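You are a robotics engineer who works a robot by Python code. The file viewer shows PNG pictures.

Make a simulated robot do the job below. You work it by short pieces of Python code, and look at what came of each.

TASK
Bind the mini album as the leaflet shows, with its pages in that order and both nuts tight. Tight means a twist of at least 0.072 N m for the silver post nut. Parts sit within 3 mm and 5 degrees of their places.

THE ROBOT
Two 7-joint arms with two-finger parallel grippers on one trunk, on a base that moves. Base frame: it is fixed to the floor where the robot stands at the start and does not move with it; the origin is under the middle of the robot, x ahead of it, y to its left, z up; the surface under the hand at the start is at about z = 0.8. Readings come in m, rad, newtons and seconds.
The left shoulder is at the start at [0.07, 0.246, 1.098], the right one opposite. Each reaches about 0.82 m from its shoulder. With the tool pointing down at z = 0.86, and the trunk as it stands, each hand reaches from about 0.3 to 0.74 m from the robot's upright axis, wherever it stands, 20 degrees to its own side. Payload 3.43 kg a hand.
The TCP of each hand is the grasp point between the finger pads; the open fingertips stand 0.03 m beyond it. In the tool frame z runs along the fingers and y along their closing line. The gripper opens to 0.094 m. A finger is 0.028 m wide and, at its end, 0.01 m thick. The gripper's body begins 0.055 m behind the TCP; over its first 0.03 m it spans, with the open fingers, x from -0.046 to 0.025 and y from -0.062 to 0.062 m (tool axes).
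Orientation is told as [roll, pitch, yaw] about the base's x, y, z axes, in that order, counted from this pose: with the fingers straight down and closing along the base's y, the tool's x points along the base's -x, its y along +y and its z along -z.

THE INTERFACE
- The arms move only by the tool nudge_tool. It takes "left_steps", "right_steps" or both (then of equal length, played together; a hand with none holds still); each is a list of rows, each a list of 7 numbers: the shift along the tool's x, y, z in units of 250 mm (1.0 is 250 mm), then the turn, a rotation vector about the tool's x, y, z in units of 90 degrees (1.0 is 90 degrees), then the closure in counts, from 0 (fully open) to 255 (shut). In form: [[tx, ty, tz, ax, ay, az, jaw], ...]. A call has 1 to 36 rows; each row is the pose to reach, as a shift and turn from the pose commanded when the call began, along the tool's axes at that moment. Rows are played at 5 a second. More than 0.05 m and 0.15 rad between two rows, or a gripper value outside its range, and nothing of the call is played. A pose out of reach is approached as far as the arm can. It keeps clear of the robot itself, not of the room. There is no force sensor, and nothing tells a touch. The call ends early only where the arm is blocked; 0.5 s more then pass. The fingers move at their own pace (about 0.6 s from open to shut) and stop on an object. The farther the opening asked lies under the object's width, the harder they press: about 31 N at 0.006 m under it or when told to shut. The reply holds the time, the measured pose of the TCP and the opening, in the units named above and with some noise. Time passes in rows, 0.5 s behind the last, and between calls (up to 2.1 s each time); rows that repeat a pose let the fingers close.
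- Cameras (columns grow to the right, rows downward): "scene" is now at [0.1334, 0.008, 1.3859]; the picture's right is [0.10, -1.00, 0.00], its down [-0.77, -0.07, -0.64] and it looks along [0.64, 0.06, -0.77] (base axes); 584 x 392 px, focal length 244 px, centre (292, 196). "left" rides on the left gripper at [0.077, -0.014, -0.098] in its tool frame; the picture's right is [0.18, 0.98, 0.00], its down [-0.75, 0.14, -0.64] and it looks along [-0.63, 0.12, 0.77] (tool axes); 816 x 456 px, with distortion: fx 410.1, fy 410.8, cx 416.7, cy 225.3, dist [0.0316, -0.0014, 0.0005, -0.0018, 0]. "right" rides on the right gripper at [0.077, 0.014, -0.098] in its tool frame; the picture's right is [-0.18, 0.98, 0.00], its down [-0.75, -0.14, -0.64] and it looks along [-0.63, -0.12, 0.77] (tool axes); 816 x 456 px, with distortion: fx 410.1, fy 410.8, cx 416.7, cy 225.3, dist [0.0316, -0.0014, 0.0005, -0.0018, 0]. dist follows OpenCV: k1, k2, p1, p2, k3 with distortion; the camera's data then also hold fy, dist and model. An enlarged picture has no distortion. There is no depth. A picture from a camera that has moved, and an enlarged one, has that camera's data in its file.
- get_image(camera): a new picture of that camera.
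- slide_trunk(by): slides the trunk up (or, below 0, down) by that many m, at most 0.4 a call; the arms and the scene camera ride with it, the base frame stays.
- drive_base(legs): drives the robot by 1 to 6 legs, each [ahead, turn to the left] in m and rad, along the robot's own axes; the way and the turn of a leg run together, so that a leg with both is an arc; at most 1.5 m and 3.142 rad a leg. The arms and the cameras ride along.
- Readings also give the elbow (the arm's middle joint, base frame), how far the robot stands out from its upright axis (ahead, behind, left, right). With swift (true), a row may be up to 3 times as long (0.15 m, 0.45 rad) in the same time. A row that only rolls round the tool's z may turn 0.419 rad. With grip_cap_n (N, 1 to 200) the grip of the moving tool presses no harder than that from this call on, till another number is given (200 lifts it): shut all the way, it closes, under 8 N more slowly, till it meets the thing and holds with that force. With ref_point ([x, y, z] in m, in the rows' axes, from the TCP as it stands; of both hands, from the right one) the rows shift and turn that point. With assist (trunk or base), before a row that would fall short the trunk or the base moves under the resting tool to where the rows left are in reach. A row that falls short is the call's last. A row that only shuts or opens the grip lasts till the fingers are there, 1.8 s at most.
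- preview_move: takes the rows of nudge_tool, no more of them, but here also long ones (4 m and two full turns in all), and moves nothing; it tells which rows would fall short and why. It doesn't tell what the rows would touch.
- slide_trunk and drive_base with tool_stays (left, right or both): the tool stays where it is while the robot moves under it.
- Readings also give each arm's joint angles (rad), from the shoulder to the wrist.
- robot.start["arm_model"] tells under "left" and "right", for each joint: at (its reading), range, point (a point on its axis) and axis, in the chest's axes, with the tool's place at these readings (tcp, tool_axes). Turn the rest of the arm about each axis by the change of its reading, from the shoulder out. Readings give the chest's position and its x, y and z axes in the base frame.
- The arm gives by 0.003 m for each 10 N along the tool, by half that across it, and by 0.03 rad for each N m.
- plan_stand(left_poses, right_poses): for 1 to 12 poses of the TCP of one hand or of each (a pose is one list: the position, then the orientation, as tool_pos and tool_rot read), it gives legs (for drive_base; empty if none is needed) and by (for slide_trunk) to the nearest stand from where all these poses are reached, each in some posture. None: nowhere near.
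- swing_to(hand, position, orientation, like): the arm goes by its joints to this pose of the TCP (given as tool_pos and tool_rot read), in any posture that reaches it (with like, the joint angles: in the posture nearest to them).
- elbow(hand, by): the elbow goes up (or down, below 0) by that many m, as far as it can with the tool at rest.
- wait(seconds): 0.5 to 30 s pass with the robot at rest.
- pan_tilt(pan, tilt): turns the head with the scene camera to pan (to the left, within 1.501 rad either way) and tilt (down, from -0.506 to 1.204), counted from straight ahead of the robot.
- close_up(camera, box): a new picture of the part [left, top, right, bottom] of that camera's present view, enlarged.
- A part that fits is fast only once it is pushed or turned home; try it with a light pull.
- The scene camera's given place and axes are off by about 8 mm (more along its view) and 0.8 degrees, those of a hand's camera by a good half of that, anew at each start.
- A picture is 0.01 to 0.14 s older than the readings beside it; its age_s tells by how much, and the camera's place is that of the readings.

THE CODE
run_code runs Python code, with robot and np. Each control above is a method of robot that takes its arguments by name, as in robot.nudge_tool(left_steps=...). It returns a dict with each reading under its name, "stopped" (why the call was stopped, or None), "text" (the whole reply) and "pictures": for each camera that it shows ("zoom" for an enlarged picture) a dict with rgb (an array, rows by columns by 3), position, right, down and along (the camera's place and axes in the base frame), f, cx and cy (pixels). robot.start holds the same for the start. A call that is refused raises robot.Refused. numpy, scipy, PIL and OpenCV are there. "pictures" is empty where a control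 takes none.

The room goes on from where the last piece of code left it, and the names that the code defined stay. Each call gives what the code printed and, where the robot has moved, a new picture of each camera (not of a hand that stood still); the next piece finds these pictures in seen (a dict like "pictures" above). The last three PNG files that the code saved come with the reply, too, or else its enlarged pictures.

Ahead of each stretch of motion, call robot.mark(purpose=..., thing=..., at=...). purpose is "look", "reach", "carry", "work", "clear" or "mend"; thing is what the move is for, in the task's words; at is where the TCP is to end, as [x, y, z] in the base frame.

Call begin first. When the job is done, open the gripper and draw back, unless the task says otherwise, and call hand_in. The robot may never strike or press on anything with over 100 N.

Request:
begin()

```text
The code runs in /workdir/runs/start0.
time_s: 0.0
left_tool_pos: [0.4716, 0.348, 1.1515]
left_tool_rot: [-0.001, 0.0, 0.0]
left_finger_gap: 0.0939
left_joint angles: [2.96, 0.618, 0.269, 1.588, -0.051, -1.859, 0.82]
left_elbow: [0.1444, 0.4066, 1.3292]
right_tool_pos: [0.5552, -0.1503, 1.0671]
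right_tool_rot: [-0.001, 0.001, -0.002]
right_finger_gap: 0.0941
right_joint angles: [2.353, 0.403, 0.862, 1.381, 1.798, 1.738, -3.011]
right_elbow: [0.2762, -0.3379, 1.2769]
trunk travel left (down, up): [-0.678, 0.162]
robot x, y, heading: [-0.0009, 0.0001, -0.001]
stands out: [0.604, 0.272, 0.481, 0.419]
chest position: [0.0004, 0.0003, 1.0983]
chest axes: [[1.0, 0.0, -0.0001], [0.0, 1.0, -0.0001], [0.0001, 0.0001, 1.0]]
head pan, tilt: [0.096, 0.876]
at 0 s; pictures: scene, right, left
```

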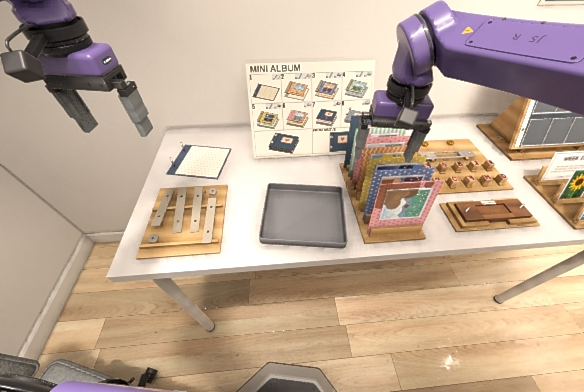

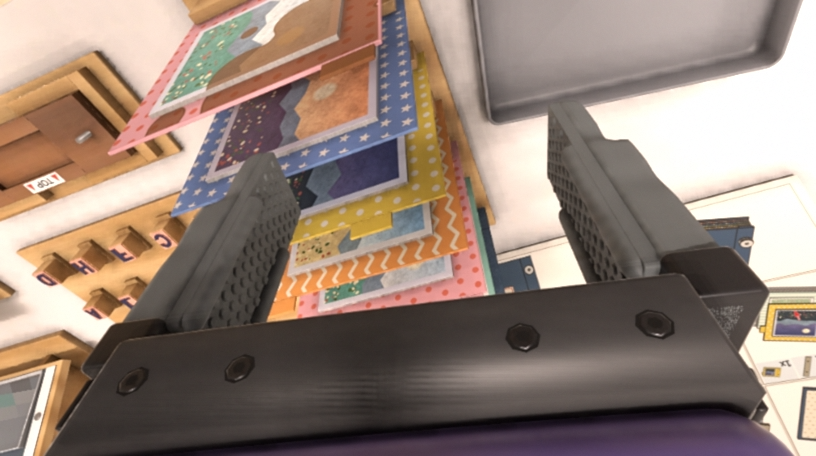

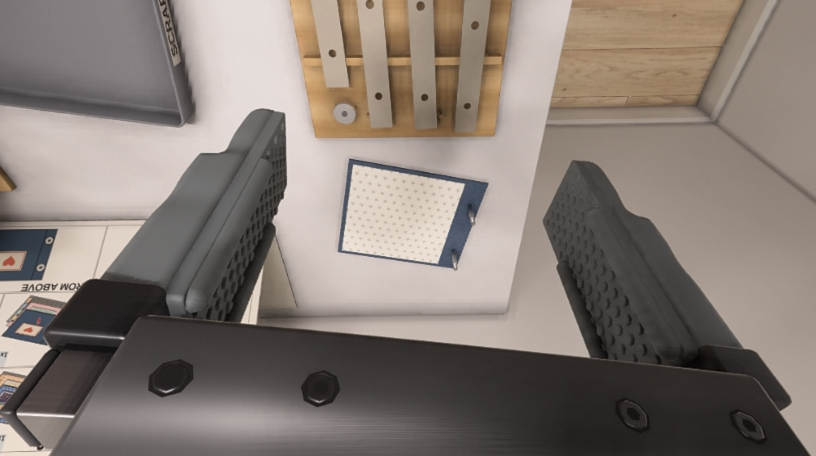

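```python
from PIL import Image
import cv2, json
def save(p,name):
    Image.fromarray(np.asarray(p['rgb']).astype(np.uint8)).save(name)
print(robot.start.keys())
print(robot.start['arm_model'])
r=robot.close_up(camera='scene',box=[240,55,380,165])
print(r['text'])
z=r['pictures']['zoom']; print({k:v for k,v in z.items() if k!='rgb'}, z['rgb'].shape)
r=robot.close_up(camera='scene',box=[130,135,240,265])
r=robot.close_up(camera='scene',box=[335,105,455,250])
```

```text
dict_keys(['stopped', 'text', 'time_s', 'left_tool_pos', 'left_tool_rot', 'left_finger_gap', 'left_joint angles', 'left_elbow', 'right_tool_pos', 'right_tool_rot', 'right_finger_gap', 'right_joint angles', 'right_elbow', 'trunk travel left (down, up)', 'robot x, y, heading', 'stands out', 'chest position', 'chest axes', 'head pan, tilt', 'pictures', 'arm_model'])
{'left': {'at': [2.96008, 0.6175, 0.2693, 1.58808, -0.05009, -1.85947, 0.81961], 'range': [[-1.15192, 2.96706], [-0.40143, 2.56563], [-2.56563, 2.56563], [0.03491, 2.51327], [-2.86234, 2.86234], [-2.86234, 2.86234], [-3.00197, 3.00197]], 'point': [[0.0698, 0.177, 0.0001], [0.0698, 0.2462, 0.0001], [0.0826, 0.2965, 0.0698], [0.1414, 0.4074, 0.2317], [0.2504, 0.4001, 0.2515], [0.4718, 0.3485, 0.2433], [0.4718, 0.3486, 0.1883]], 'axis': [[0.0, -1.0, -0.0001], [-0.9836, 0.0, 0.1804], [-0.1471, -0.5789, -0.802], [0.161, 0.786, -0.5969], [-0.9732, 0.2269, 0.0363], [-0.6331, -0.5912, 0.4996], [-0.0005, -0.0004, 1.0]], 'slides': [False, False, False, False, False, False, False], 'tcp': [0.4719, 0.3486, 0.0533], 'tool_axes': [[-1.0, 0.0001, -0.0005], [0.0001, 1.0, 0.0004], [0.0005, 0.0004, -1.0]]}, 'right': {'at': [2.3534, 0.40282, 0.86184, 1.3809, 1.79786, 1.738, -3.00999], 'range': [[-1.15192, 2.96706], [-0.40143, 2.56563], [-2.56563, 2.56563], [0.03491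, 2.51327], [-2.86234, 2.86234], [-2.86234, 2.86234], [-3.00197, 3.00197]], 'point': [[0.0698, -0.1771, 0.0001], [0.0698, -0.2464, 0.0001], [0.1265, -0.2804, 0.0564], [0.2786, -0.3392, 0.1804], [0.3774, -0.289, 0.1874], [0.5551, -0.1499, 0.159], [0.5551, -0.1499, 0.104]], 'axis': [[0.0, -1.0, -0.0001], [0.7052, 0.0001, -0.709], [0.6523, -0.3921, 0.6487], [-0.3543, 0.5989, 0.7182], [0.7812, 0.6117, -0.1247], [-0.1121, 0.8588, -0.4999], [0.0006, 0.0004, -1.0]], 'slides': [False, False, False, False, False, False, False], 'tcp': [0.5552, -0.1498, -0.031], 'tool_axes': [[-1.0, 0.0015, -0.0006], [0.0015, 1.0, 0.0004], [0.0006, 0.0004, -1.0]]}}
3.56 times; it has an f, cx and cy of its own
{'position': array([0.1334, 0.008 , 1.3859]), 'right': array([ 9.510e-02, -9.955e-01,  1.000e-04]), 'down': array([-0.7652, -0.0732, -0.6396]), 'along': array([ 0.6367,  0.0608, -0.7687]), 'f': 868.6, 'cx': 227.9, 'cy': 502.5, 'age_s': 0.044} (392, 584, 3)
at 0 s; pictures: 002_zoom.png, 003_zoom.png, 004_zoom.png
```

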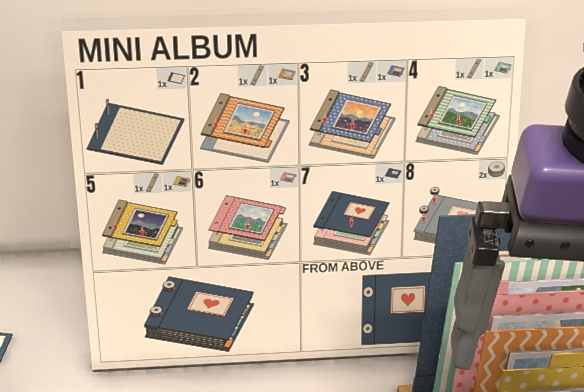

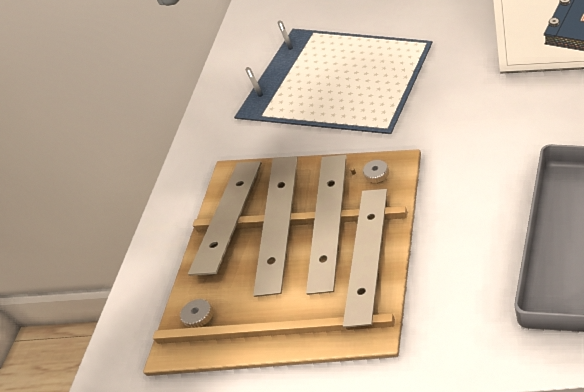

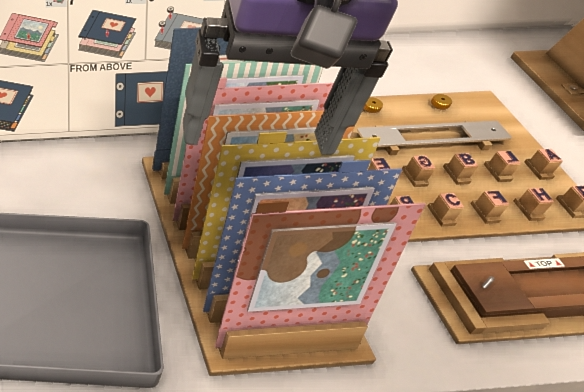

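```python
def zoom(cam,box,name=None,scale=2):
    r=robot.close_up(camera=cam,box=box)
    z=r['pictures']['zoom']
    if name:
        im=Image.fromarray(np.asarray(z['rgb']).astype(np.uint8))
        im=im.resize((im.width*scale,im.height*scale),Image.LANCZOS); im.save(name)
    return z
zoom('scene',[246,68,314,114],'a.png')
zoom('scene',[308,68,376,114],'b.png')
zoom('scene',[250,98,318,144],'c.png')
```

```text
at 0 s; pictures: a.png, b.png, c.png
```

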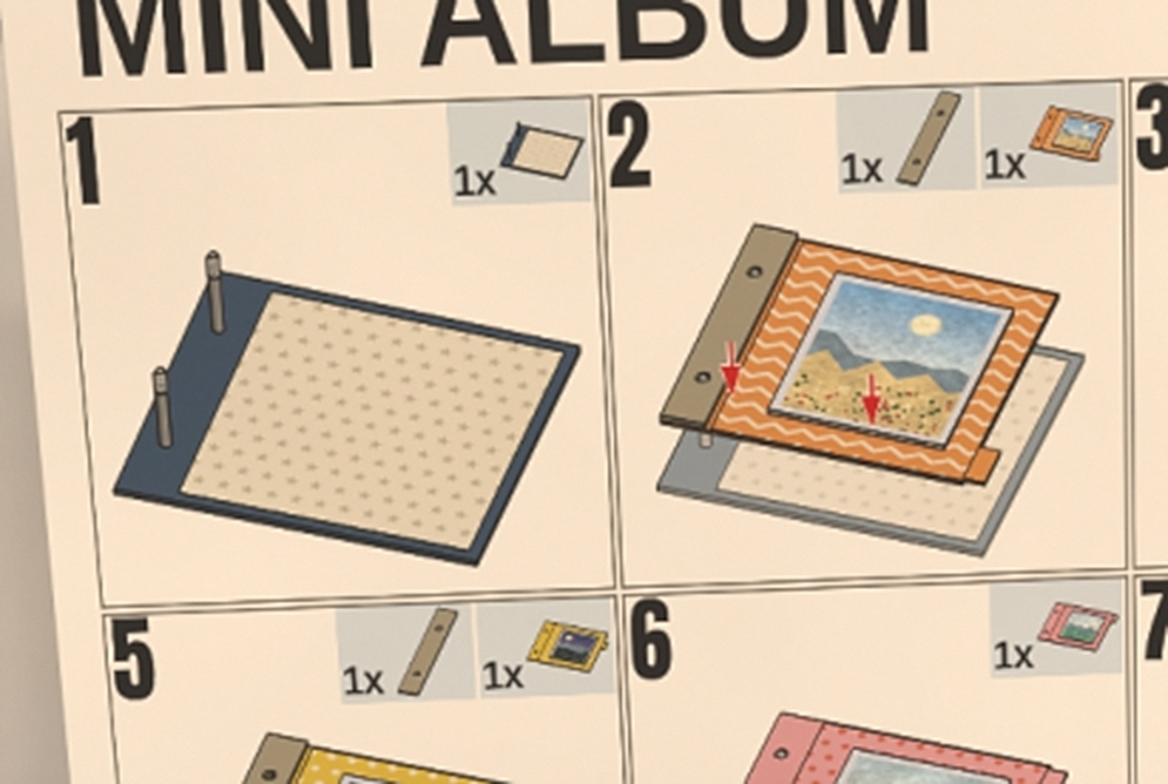

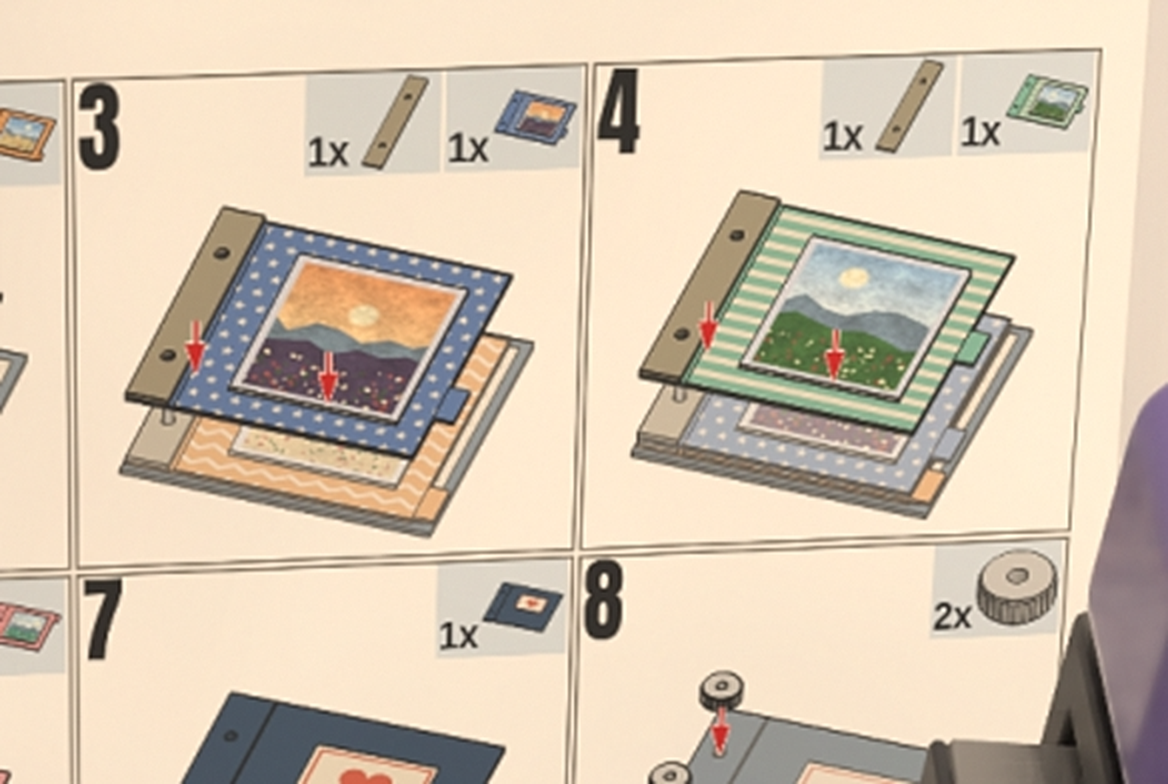

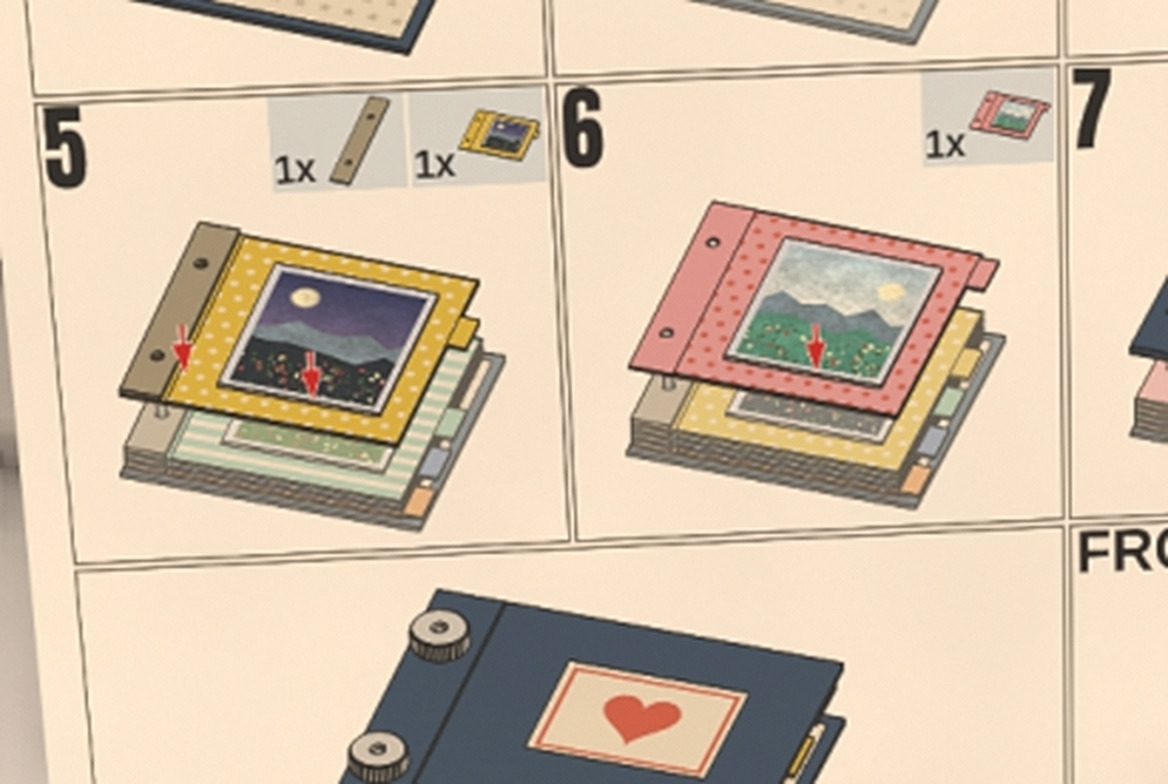

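```python
zoom('scene',[305,98,380,160],'a.png')
zoom('scene',[260,120,320,160],'b.png')
zoom('scene',[340,110,440,200],'c.png')
```

```text
at 0 s; pictures: a.png, b.png, c.png
```

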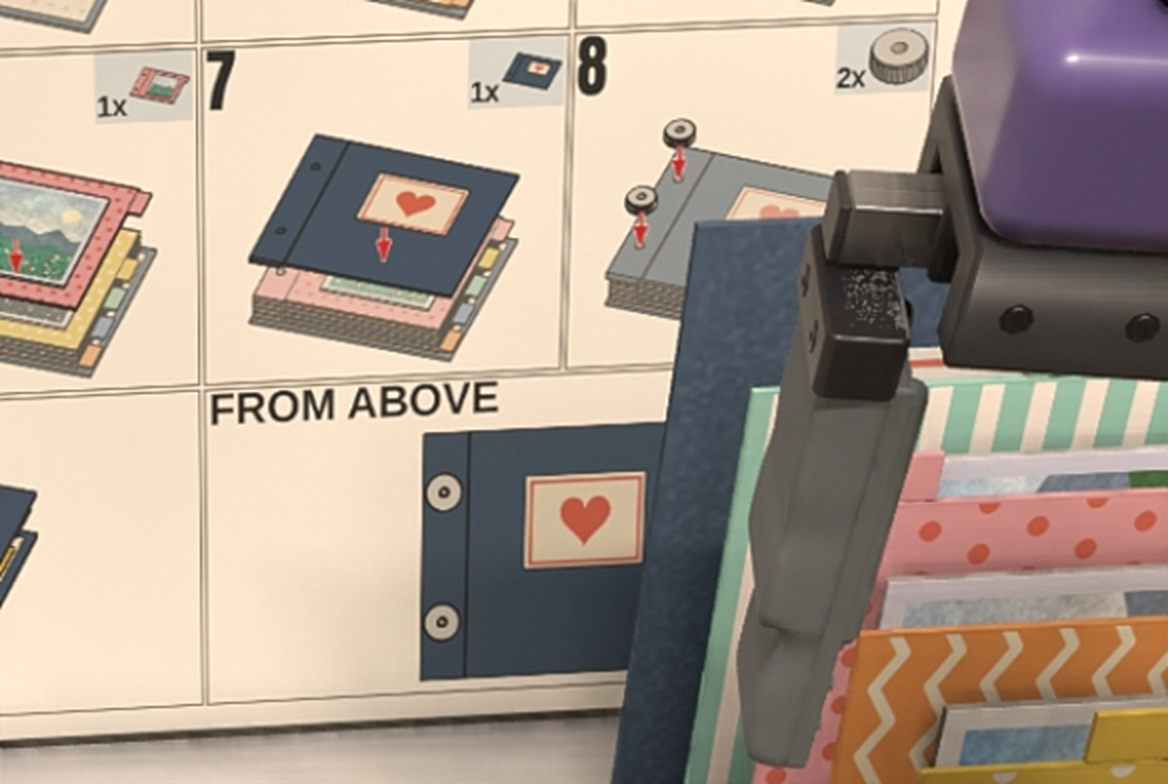

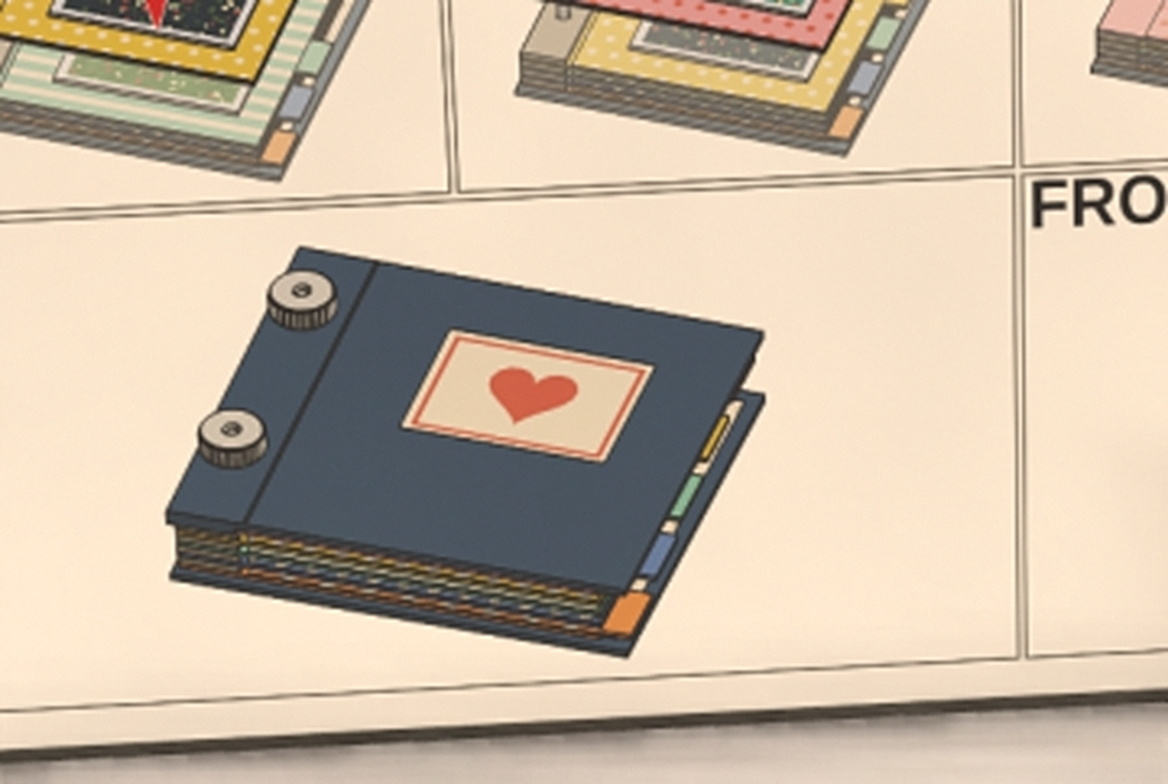

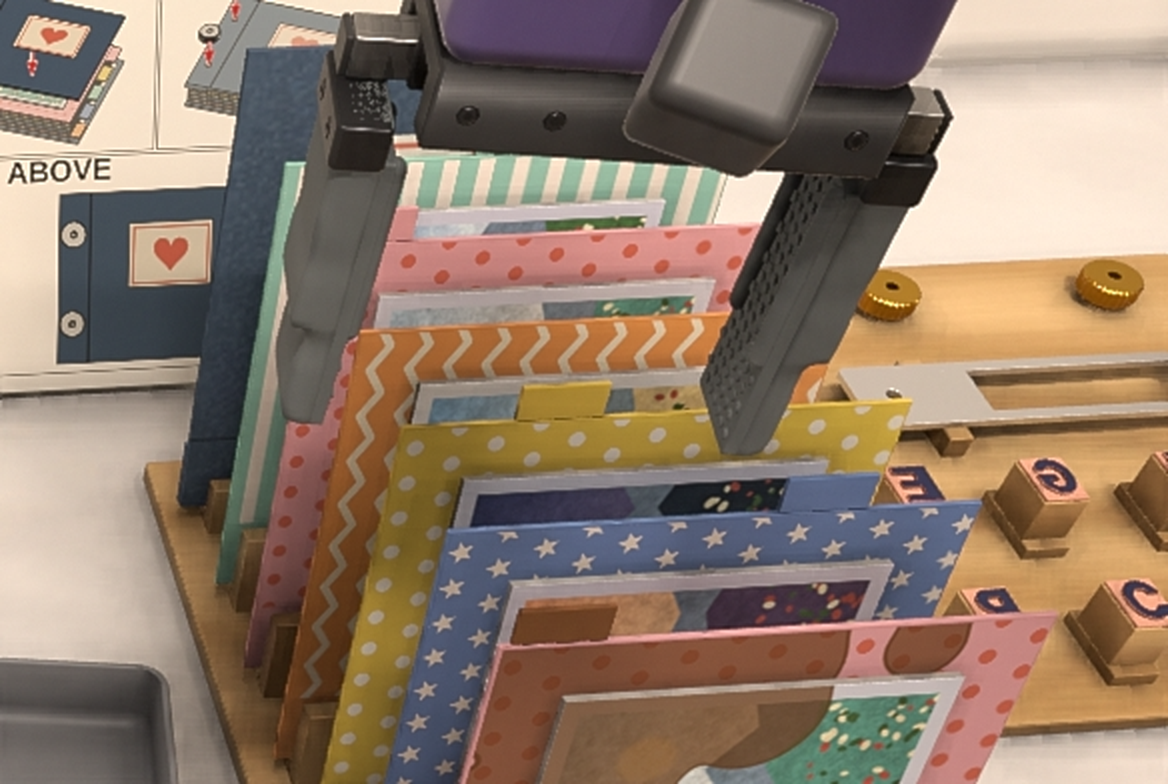

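```python
S=robot.start['pictures']
for k,p in S.items(): print(k,{a:b for a,b in p.items() if a!='rgb'})
zL1=zoom('left',[325,145,505,275],'a.png')
zL2=zoom('left',[280,0,530,145],'b.png')
zS1=zoom('scene',[160,138,240,186],'c.png')
for p in (zL1,zL2,zS1): print({a:b for a,b in p.items() if a!='rgb'},p['rgb'].shape)
```

```text
scene {'position': array([0.1334, 0.008 , 1.3859]), 'right': array([ 9.510e-02, -9.955e-01,  1.000e-04]), 'down': array([-0.7652, -0.0732, -0.6396]), 'along': array([ 0.6367,  0.0608, -0.7687]), 'f': 243.7, 'cx': 292.0, 'cy': 196.0, 'age_s': 0.044}
right {'position': array([ 0.4774, -0.1362,  1.1636]), 'right': array([0.1857, 0.9826, 0.    ]), 'down': array([ 0.7535, -0.1424,  0.6418]), 'along': array([ 0.6307, -0.1192, -0.7668]), 'f': 410.1, 'cx': 416.7, 'cy': 225.3, 'fy': 410.8, 'dist': array([ 0.0316, -0.0014,  0.0005, -0.0018,  0.    ]), 'model': 'radial', 'age_s': 0.042}
left {'position': array([0.397 , 0.3345, 1.2493]), 'right': array([-1.843e-01,  9.828e-01,  4.000e-04]), 'down': array([0.7537, 0.141 , 0.6419]), 'along': array([ 0.6309,  0.1187, -0.7667]), 'f': 410.1, 'cx': 416.7, 'cy': 225.3, 'fy': 410.8, 'dist': array([ 0.0316, -0.0014,  0.0005, -0.0018,  0.    ]), 'model': 'radial', 'age_s': 0.02}
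{'position': array([0.397 , 0.3345, 1.2493]), 'right': array([-1.843e-01,  9.828e-01,  4.000e-04]), 'down': array([0.7537, 0.141 , 0.6419]), 'along': array([ 0.6309,  0.1187, -0.7667]), 'f': 1431.3, 'cx': 413.6, 'cy': 279.5, 'age_s': 0.02} (453, 816, 3)
{'position': array([0.397 , 0.3345, 1.2493]), 'right': array([-1.843e-01,  9.828e-01,  4.000e-04]), 'down': array([0.7537, 0.141 , 0.6419]), 'along': array([ 0.6309,  0.1187, -0.7667]), 'f': 1295.2, 'cx': 443.8, 'cy': 704.3, 'age_s': 0.02} (453, 816, 3)
{'position': array([0.1334, 0.008 , 1.3859]), 'right': array([ 9.510e-02, -9.955e-01,  1.000e-04]), 'down': array([-0.7652, -0.0732, -0.6396]), 'along': array([ 0.6367,  0.0608, -0.7687]), 'f': 1779.2, 'cx': 963.6, 'cy': 444.2, 'age_s': 0.044} (392, 584, 3)
at 0 s; pictures: a.png, b.png, c.png
```

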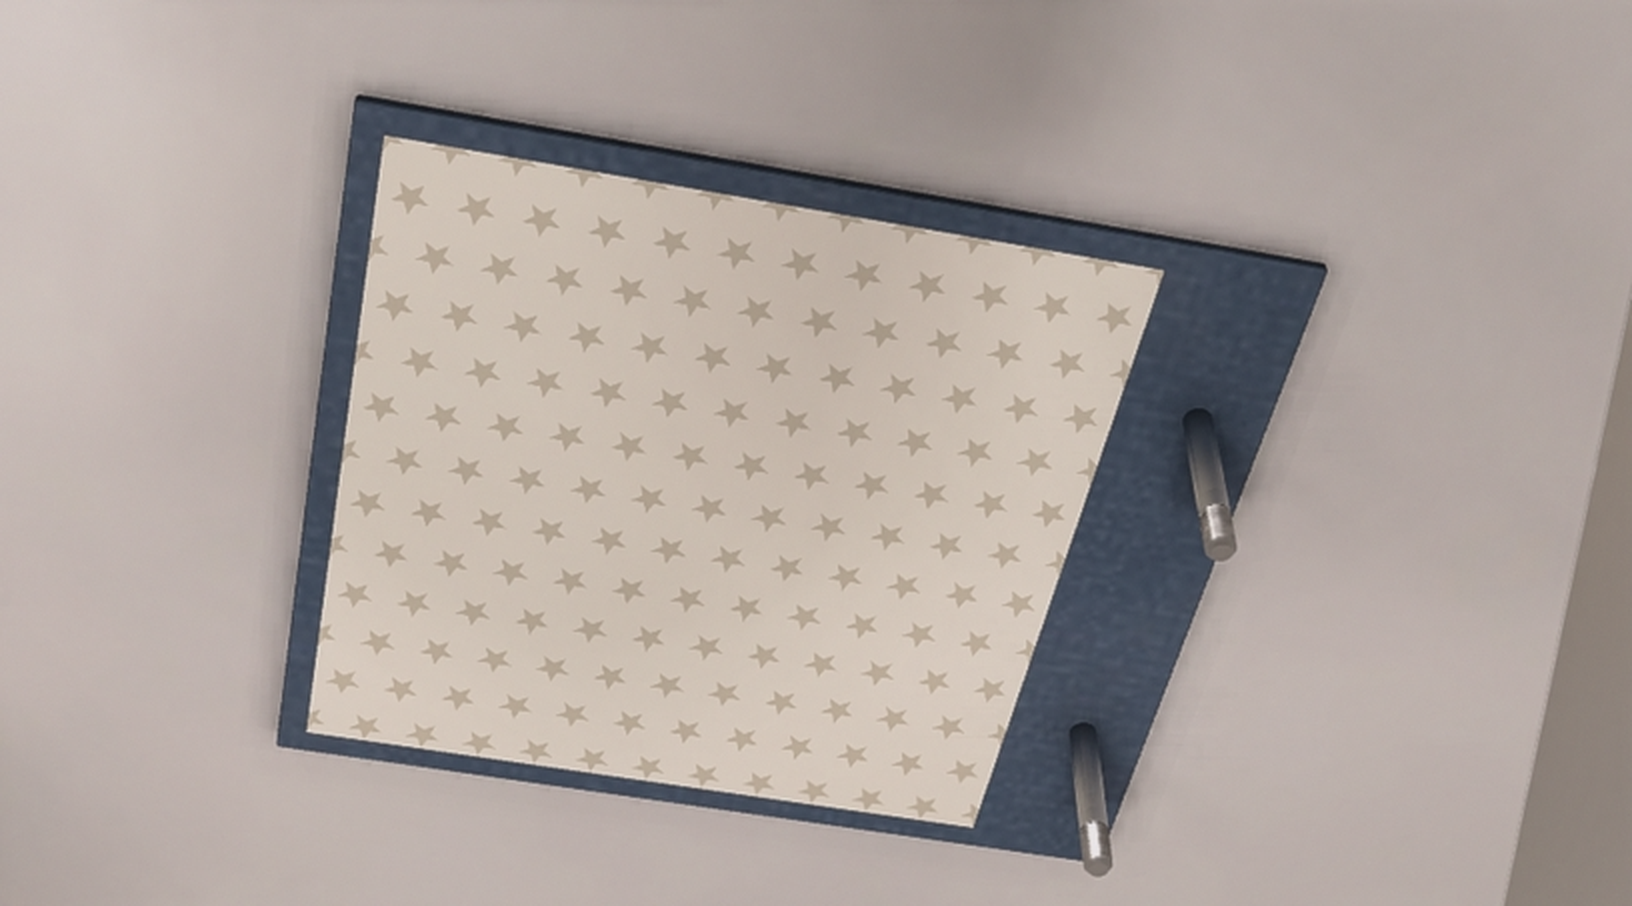

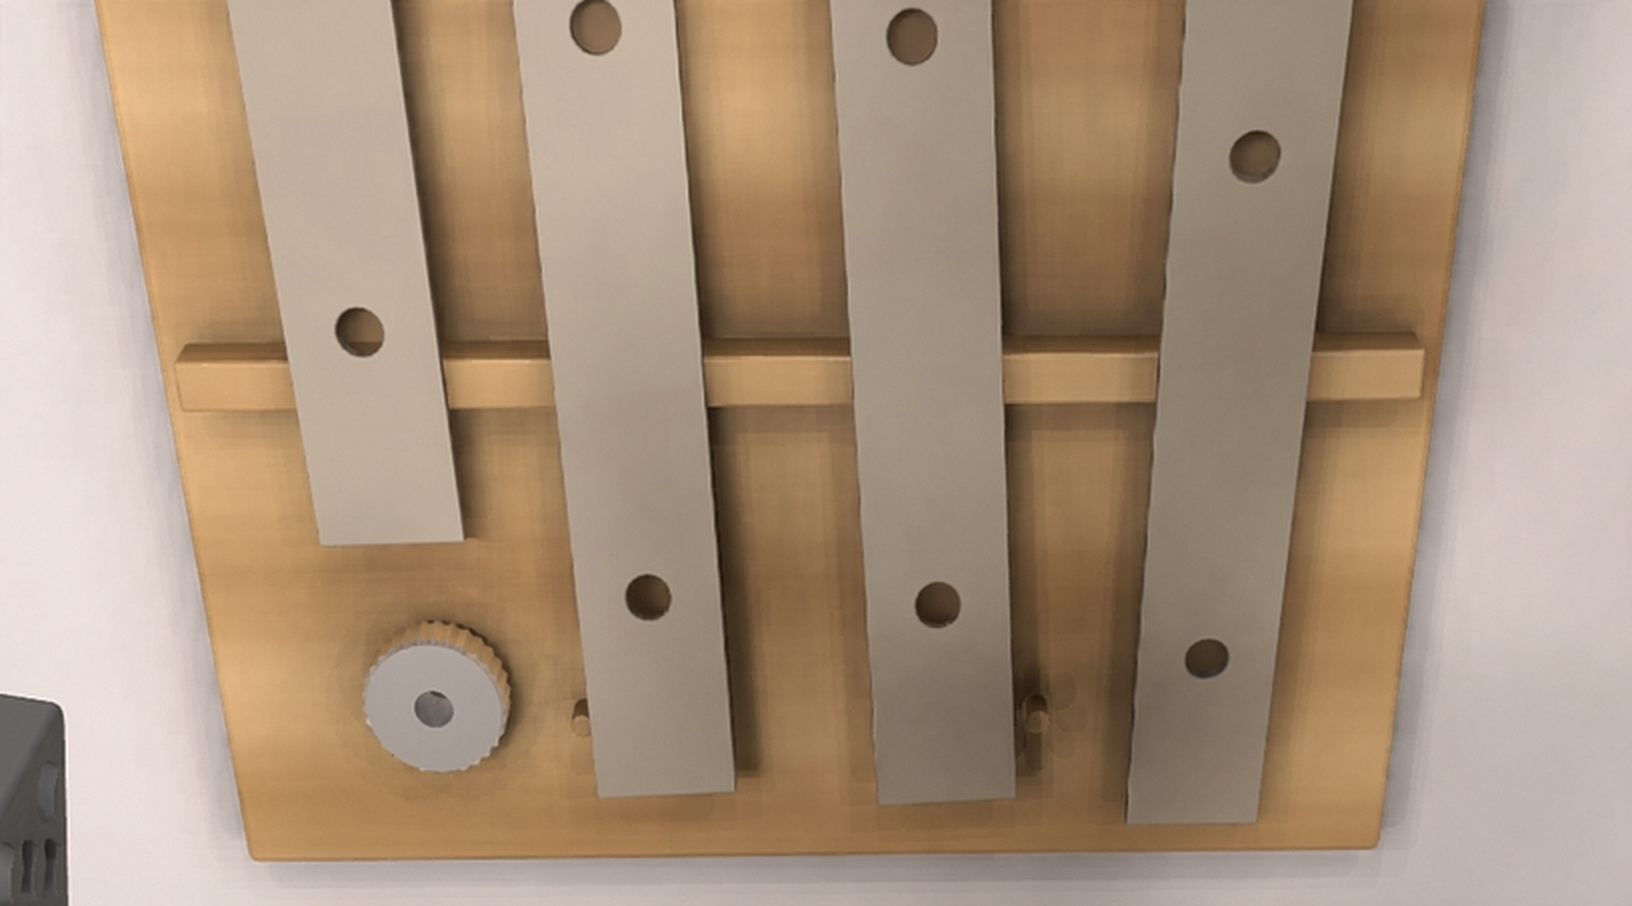

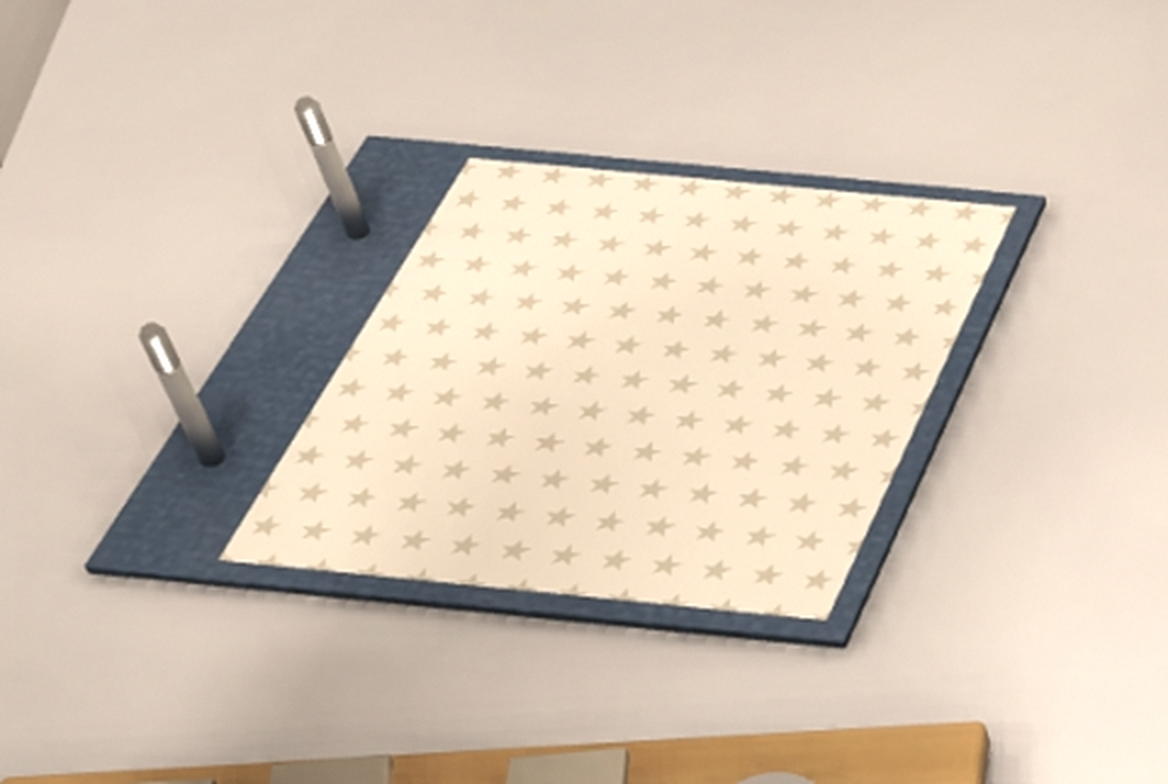

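```python
from scipy.spatial.transform import Rotation as Rot
np.set_printoptions(precision=4,suppress=True,linewidth=160)
def ray(p,u,v,s=1):
    u=u/s; v=v/s
    if 'dist' in p and p['dist'] is not None:
        K=np.array([[p['f'],0,p['cx']],[0,p.get('fy',p['f']),p['cy']],[0,0,1]])
        x,y=cv2.undistortPoints(np.array([[[u,v]]],float),K,np.array(p['dist'],float))[0,0]
    else:
        x=(u-p['cx'])/p['f']; y=(v-p['cy'])/p['f']
    d=x*np.array(p['right'])+y*np.array(p['down'])+np.array(p['along'])
    return np.array(p['position'],float), d/np.linalg.norm(d)
def onz(p,u,v,z,s=1):
    o,d=ray(p,u,v,s); return o+d*(z-o[2])/d[2]
def tri(rays):
    A=np.zeros((3,3));b=np.zeros(3)
    for o,d in rays:
        M=np.eye(3)-np.outer(d,d);A+=M;b+=M@o
    X=np.linalg.solve(A,b)
    return X,[np.linalg.norm(np.cross(X-o,d)) for o,d in rays]
def proj(p,X):
    X=np.atleast_2d(X)-np.array(p['position'])
    c=np.stack([X@np.array(p['right']),X@np.array(p['down']),X@np.array(p['along'])],1)
    if 'dist' in p and p['dist'] is not None:
        K=np.array([[p['f'],0,p['cx']],[0,p.get('fy',p['f']),p['cy']],[0,0,1]])
        return cv2.projectPoints(c,np.zeros(3),np.zeros(3),K,np.array(p['dist'],float))[0][:,0]
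    return np.stack([p['cx']+p['f']*c[:,0]/c[:,2],p['cy']+p['f']*c[:,1]/c[:,2]],1)
pairs={'c_near_right':((357,99),(846,642)),'c_near_left':((1327,269),(86,567)),'c_far_right':((277,745),(1046,198)),
'paper_nr':((385,136),(828,620)),'paper_nl':((1164,270),(220,558)),'paper_fl':((974,827),(470,158)),'paper_fr':((307,732),(1015,207)),
'postN_base':((1197,421),(211,457)),'postN_top':((1221,549),(151,329)),'postF_base':((1083,734),(357,231)),'postF_top':((1098,866),(306,103))}
for k,(a,b) in pairs.items():
    X,e=tri([ray(zL1,*a,2),ray(zS1,*b,2)])
    print(k,X,np.round(e,4),onz(zL1,*a,0.803,2),onz(zS1,*b,0.803,2))
zS2=zoom('scene',[128,180,240,262],'a.png')
zS3=zoom('scene',[335,165,445,250],'b.png')
zR1=zoom('right',[90,0,530,330],'c.png')
```

```text
c_near_right [0.6684 0.3028 0.805 ] [0.0041 0.0041] [0.6741 0.301  0.803 ] [0.6651 0.3044 0.803 ]
c_near_left [0.6727 0.4829 0.8055] [0.003 0.003] [0.6773 0.4826 0.803 ] [0.6717 0.4856 0.803 ]
c_far_right [0.8284 0.2986 0.8045] [0.0054 0.0054] [0.8373 0.2969 0.803 ] [0.8221 0.2987 0.803 ]
paper_nr [0.6743 0.3085 0.8058] [0.0044 0.0044] [0.6809 0.3066 0.803 ] [0.6714 0.3104 0.803 ]
paper_nl [0.6777 0.4528 0.8065] [0.003 0.003] [0.6832 0.4526 0.803 ] [0.6775 0.456  0.803 ]
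paper_fl [0.8277 0.4498 0.8043] [0.0038 0.0038] [0.8341 0.4496 0.803 ] [0.8236 0.4501 0.803 ]
paper_fr [0.8221 0.3047 0.8061] [0.0053 0.0053] [0.8322 0.303  0.803 ] [0.8179 0.3057 0.803 ]
postN_base [0.7096 0.4679 0.8074] [0.0033 0.0033] [0.7164 0.4682 0.803 ] [0.7099 0.4717 0.803 ]
postN_top [0.7105 0.4682 0.8456] [0.0027 0.0027] [0.747  0.4816 0.803 ] [0.7523 0.5046 0.803 ]
postF_base [0.7947 0.4662 0.806 ] [0.0038 0.0038] [0.8022 0.4665 0.803 ] [0.7929 0.4682 0.803 ]
postF_top [0.7957 0.4664 0.8444] [0.0031 0.0031] [0.841  0.4795 0.803 ] [0.8414 0.5007 0.803 ]
at 0 s; pictures: a.png, b.png, c.png
```

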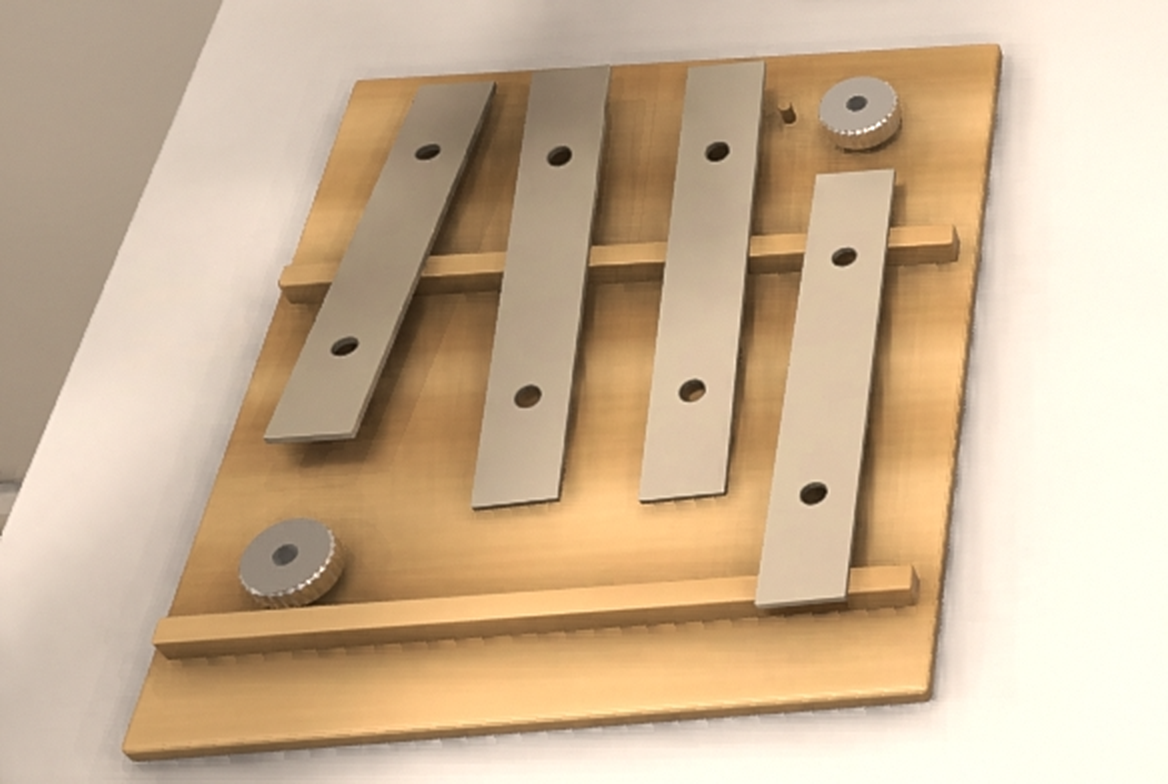

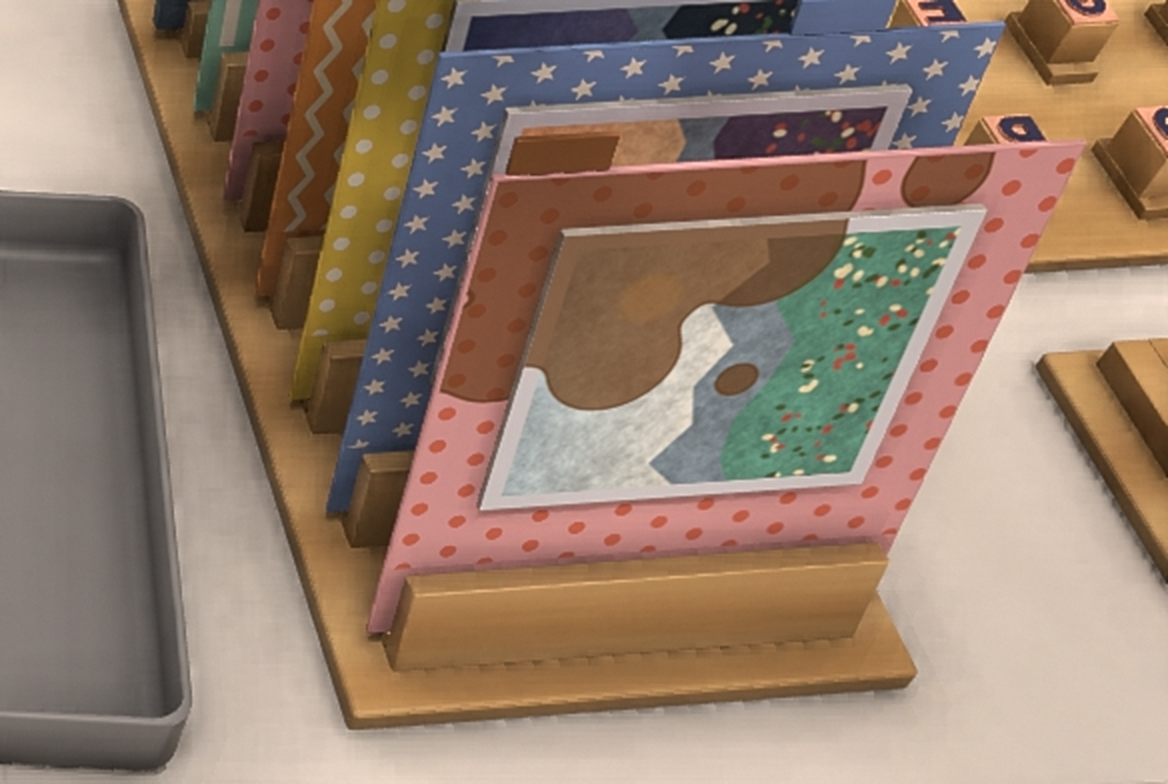

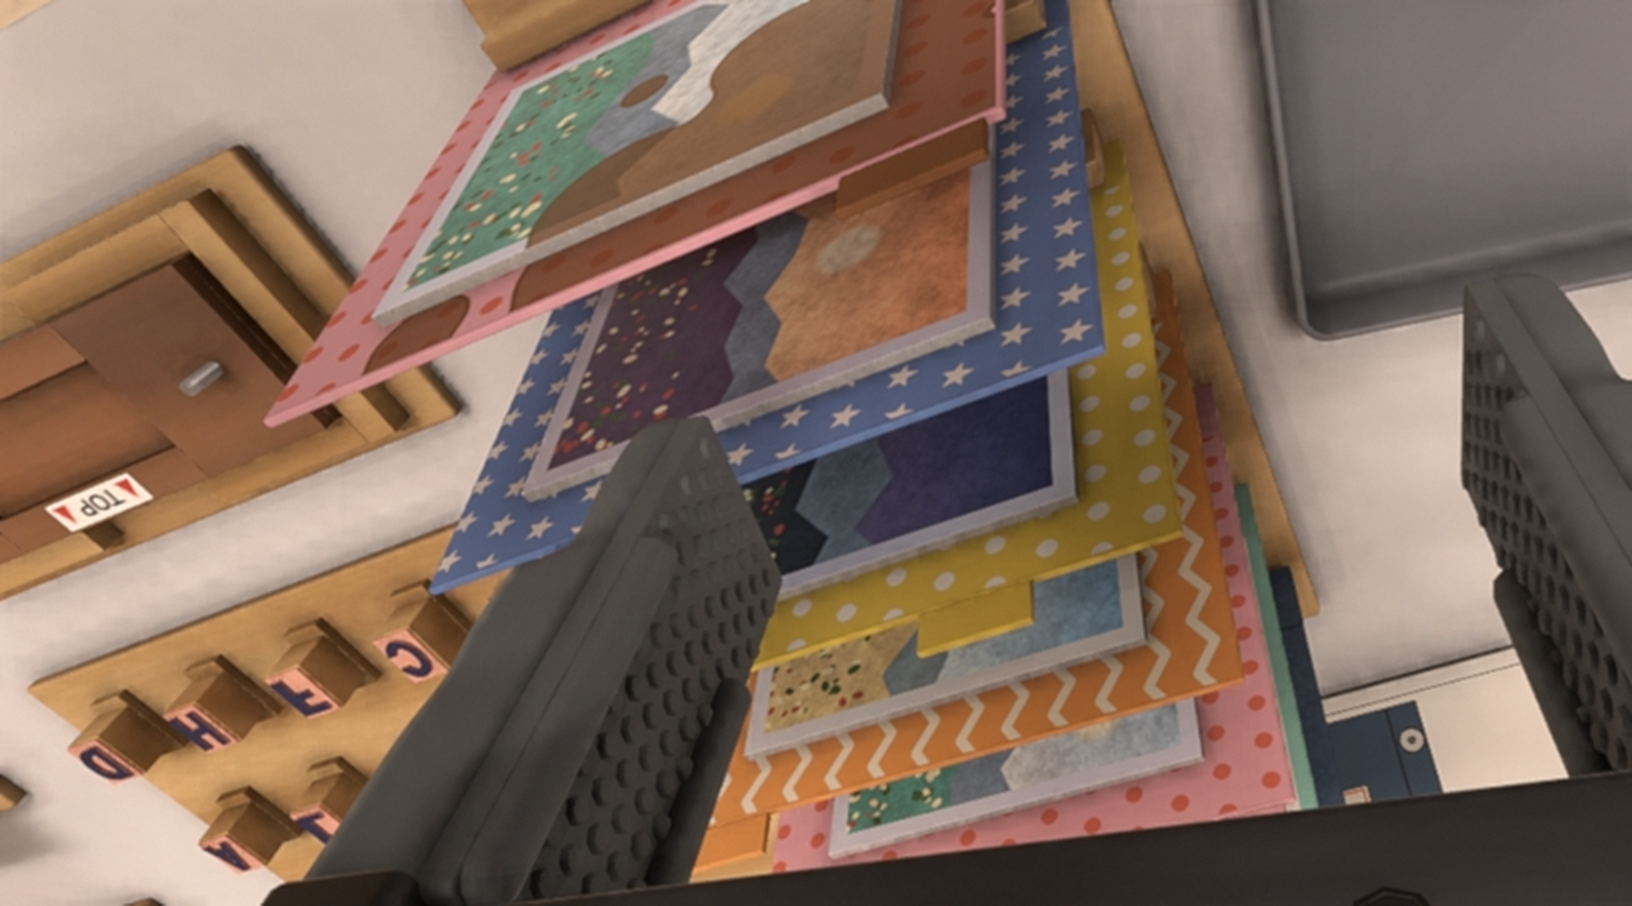

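```python
# strips numbered from robot's right (1) to left (4)
pairs={'s1_far_hole':((359,331),(844,256)),'s1_far_r':((320,545),(893,169)),'s1_far_l':((464,540),(817,175)),
's2_far_hole':((648,597),(717,151)),'s2_near_hole':((595,26),(692,390)),'s2_far_r':((599,797),(765,61)),'s2_far_l':((734,791),(688,67)),
's3_far_hole':((938,604),(559,155)),'s3_near_hole':((912,36),(527,395)),'s3_far_r':((879,804),(610,66)),'s3_far_l':((1015,797),(533,71)),
's4_far_hole':((1207,658),(427,152)),'s4_near_hole':((1255,156),(344,346)),'s4_far_r':((1128,822),(496,82)),'s4_far_l':((1257,822),(420,85)),
'nut1':((433,708),(856,103)),'board_fr':((249,859),(1000,44)),'board_fl':((1379,847),(357,80)),'rail_far_r':((184,411),(952,225)),'rail_far_l':((1421,398),(285,265))}
for k,(a,b) in pairs.items():
    X,e=tri([ray(zL2,*a,2),ray(zS2,*b,2)])
    print(k,X,np.round(e,4))
print('nut2',onz(zS2,285,554,0.818,2), 's1near',onz(zS2,813,492,0.818,2))
pairs={'stain_tl':((1000,116),(494,177)),'stain_tr':((268,422),(1085,141)),'blue_tl':((1102,351),(440,54)),'blue_tr':((431,590),(1004,23)),
'ph_tl':((884,101),(562,231)),'ph_tr':((376,318),(985,208)),'bph_tl':((992,325),(508,110)),'bph_tr':((526,493),(910,87))}
for k,(a,b) in pairs.items():
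    X,e=tri([ray(zR1,*a,2),ray(zS3,*b,2)])
    print(k,X,np.round(e,4))
zS4=zoom('scene',[340,110,440,200])
pairs={'blue_tl':((1102,351),(448,531)),'yel_tl':((1180,537),(401,427)),'or_tl':((1243,680),(359,331)),'yeltab_l':((1031,622),(521,386)),'yeltab_r':((919,655),(611,381))}
for k,(a,b) in pairs.items():
    X,e=tri([ray(zR1,*a,2),ray(zS4,*b,2)])
    print(k,X,np.round(e,4))
for k,b in {'base_nl':(346,718),'base_nr':(916,672),'st_bl':(368,632),'blue_bl':(328,510),'yel_bl':(293,400),'or_bl':(257,295),'pink_bl':(225,198),'green_bl':(195,112),'cov_bl':(155,30)}.items():
    print(k,onz(zS3,*b,0.808,2))
for k,b in {'green_tl':(285,163),'green_tr':(727,152),'pink_tr':(757,224),'yel_tr':(911,399),'yel_tl':(401,427),'or_tl':(359,331),'blue_tl':(448,531),'blue_tr':(981,501)}.items():
    print(k,onz(zS4,*b,0.976,2))
print('cov',onz(zS4,247,49,0.988,2))
```

```text
s1_far_hole [0.5387 0.279  0.8261] [0.0039 0.0039]
s1_far_r [0.5743 0.2746 0.8257] [0.0043 0.0043]
s1_far_l [0.5698 0.2978 0.8249] [0.0039 0.0039]
s2_far_hole [0.572  0.3292 0.83  ] [0.0036 0.0036]
s2_near_hole [0.4902 0.3104 0.8206] [0.0037 0.0037]
s2_far_r [0.608  0.3253 0.8328] [0.0037 0.0037]
s2_far_l [0.6022 0.3483 0.8337] [0.0036 0.0036]
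s3_far_hole [0.5644 0.3768 0.8308] [0.0032 0.0032]
s3_near_hole [0.483  0.357  0.8213] [0.0034 0.0034]
s3_far_r [0.6005 0.3735 0.833 ] [0.0035 0.0035]
s3_far_l [0.5948 0.3964 0.834 ] [0.0031 0.0031]
s4_far_hole [0.5698 0.4257 0.8201] [0.0032 0.0032]
s4_near_hole [0.4877 0.4099 0.8317] [0.0031 0.0031]
s4_far_r [0.6058 0.4209 0.8136] [0.003 0.003]
s4_far_l [0.6008 0.4439 0.815 ] [0.003 0.003]
nut1 [0.6003 0.2949 0.8249] [0.004 0.004]
board_fr [0.6427 0.2622 0.8111] [0.0046 0.0046]
board_fl [0.6038 0.4686 0.811 ] [0.0027 0.0027]
rail_far_r [0.5573 0.2516 0.8222] [0.0045 0.0045]
rail_far_l [0.5201 0.4477 0.8226] [0.0028 0.0028]
nut2 [0.4246 0.4068 0.818 ] s1near [0.458  0.2673 0.818 ]
stain_tl [ 0.5295 -0.1602  0.9725] [0.0023 0.0023]
stain_tr [ 0.5542 -0.3073  0.977 ] [0.0019 0.0019]
blue_tl [ 0.5741 -0.1523  0.9706] [0.0021 0.0021]
blue_tr [ 0.5955 -0.2985  0.978 ] [0.0021 0.0021]
ph_tl [ 0.5273 -0.1811  0.9573] [0.0024 0.0024]
ph_tr [ 0.5453 -0.2885  0.9593] [0.002 0.002]
bph_tl [ 0.5724 -0.1742  0.954 ] [0.0019 0.0019]
bph_tr [ 0.587  -0.2798  0.9603] [0.002 0.002]
blue_tl [ 0.5744 -0.1524  0.97  ] [0.0021 0.0021]
yel_tl [ 0.6236 -0.1452  0.9642] [0.0014 0.0014]
or_tl [ 0.6698 -0.1369  0.9624] [0.0008 0.0008]
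yeltab_l [ 0.6323 -0.179   0.9751] [0.0021 0.0021]
yeltab_r [ 0.6327 -0.2038  0.9794] [0.0021 0.0021]
base_nl [ 0.469  -0.1529  0.808 ]
base_nr [ 0.5002 -0.3203  0.808 ]
st_bl [ 0.4986 -0.162   0.808 ]
blue_bl [ 0.5415 -0.1541  0.808 ]
yel_bl [ 0.5834 -0.1466  0.808 ]
or_bl [ 0.6265 -0.1381  0.808 ]
pink_bl [ 0.6694 -0.1301  0.808 ]
green_bl [ 0.7101 -0.1219  0.808 ]
cov_bl [ 0.7512 -0.1093  0.808 ]
green_tl [ 0.7376 -0.1159  0.976 ]
green_tr [ 0.7576 -0.2607  0.976 ]
pink_tr [ 0.7189 -0.2622  0.976 ]
yel_tr [ 0.6377 -0.2891  0.976 ]
yel_tl [ 0.6112 -0.14    0.976 ]
or_tl [ 0.6536 -0.132   0.976 ]
blue_tl [ 0.5693 -0.1484  0.976 ]
blue_tr [ 0.5955 -0.2974  0.976 ]
cov [ 0.7842 -0.1042  0.988 ]
at 0 s; pictures: 017_zoom.png
```

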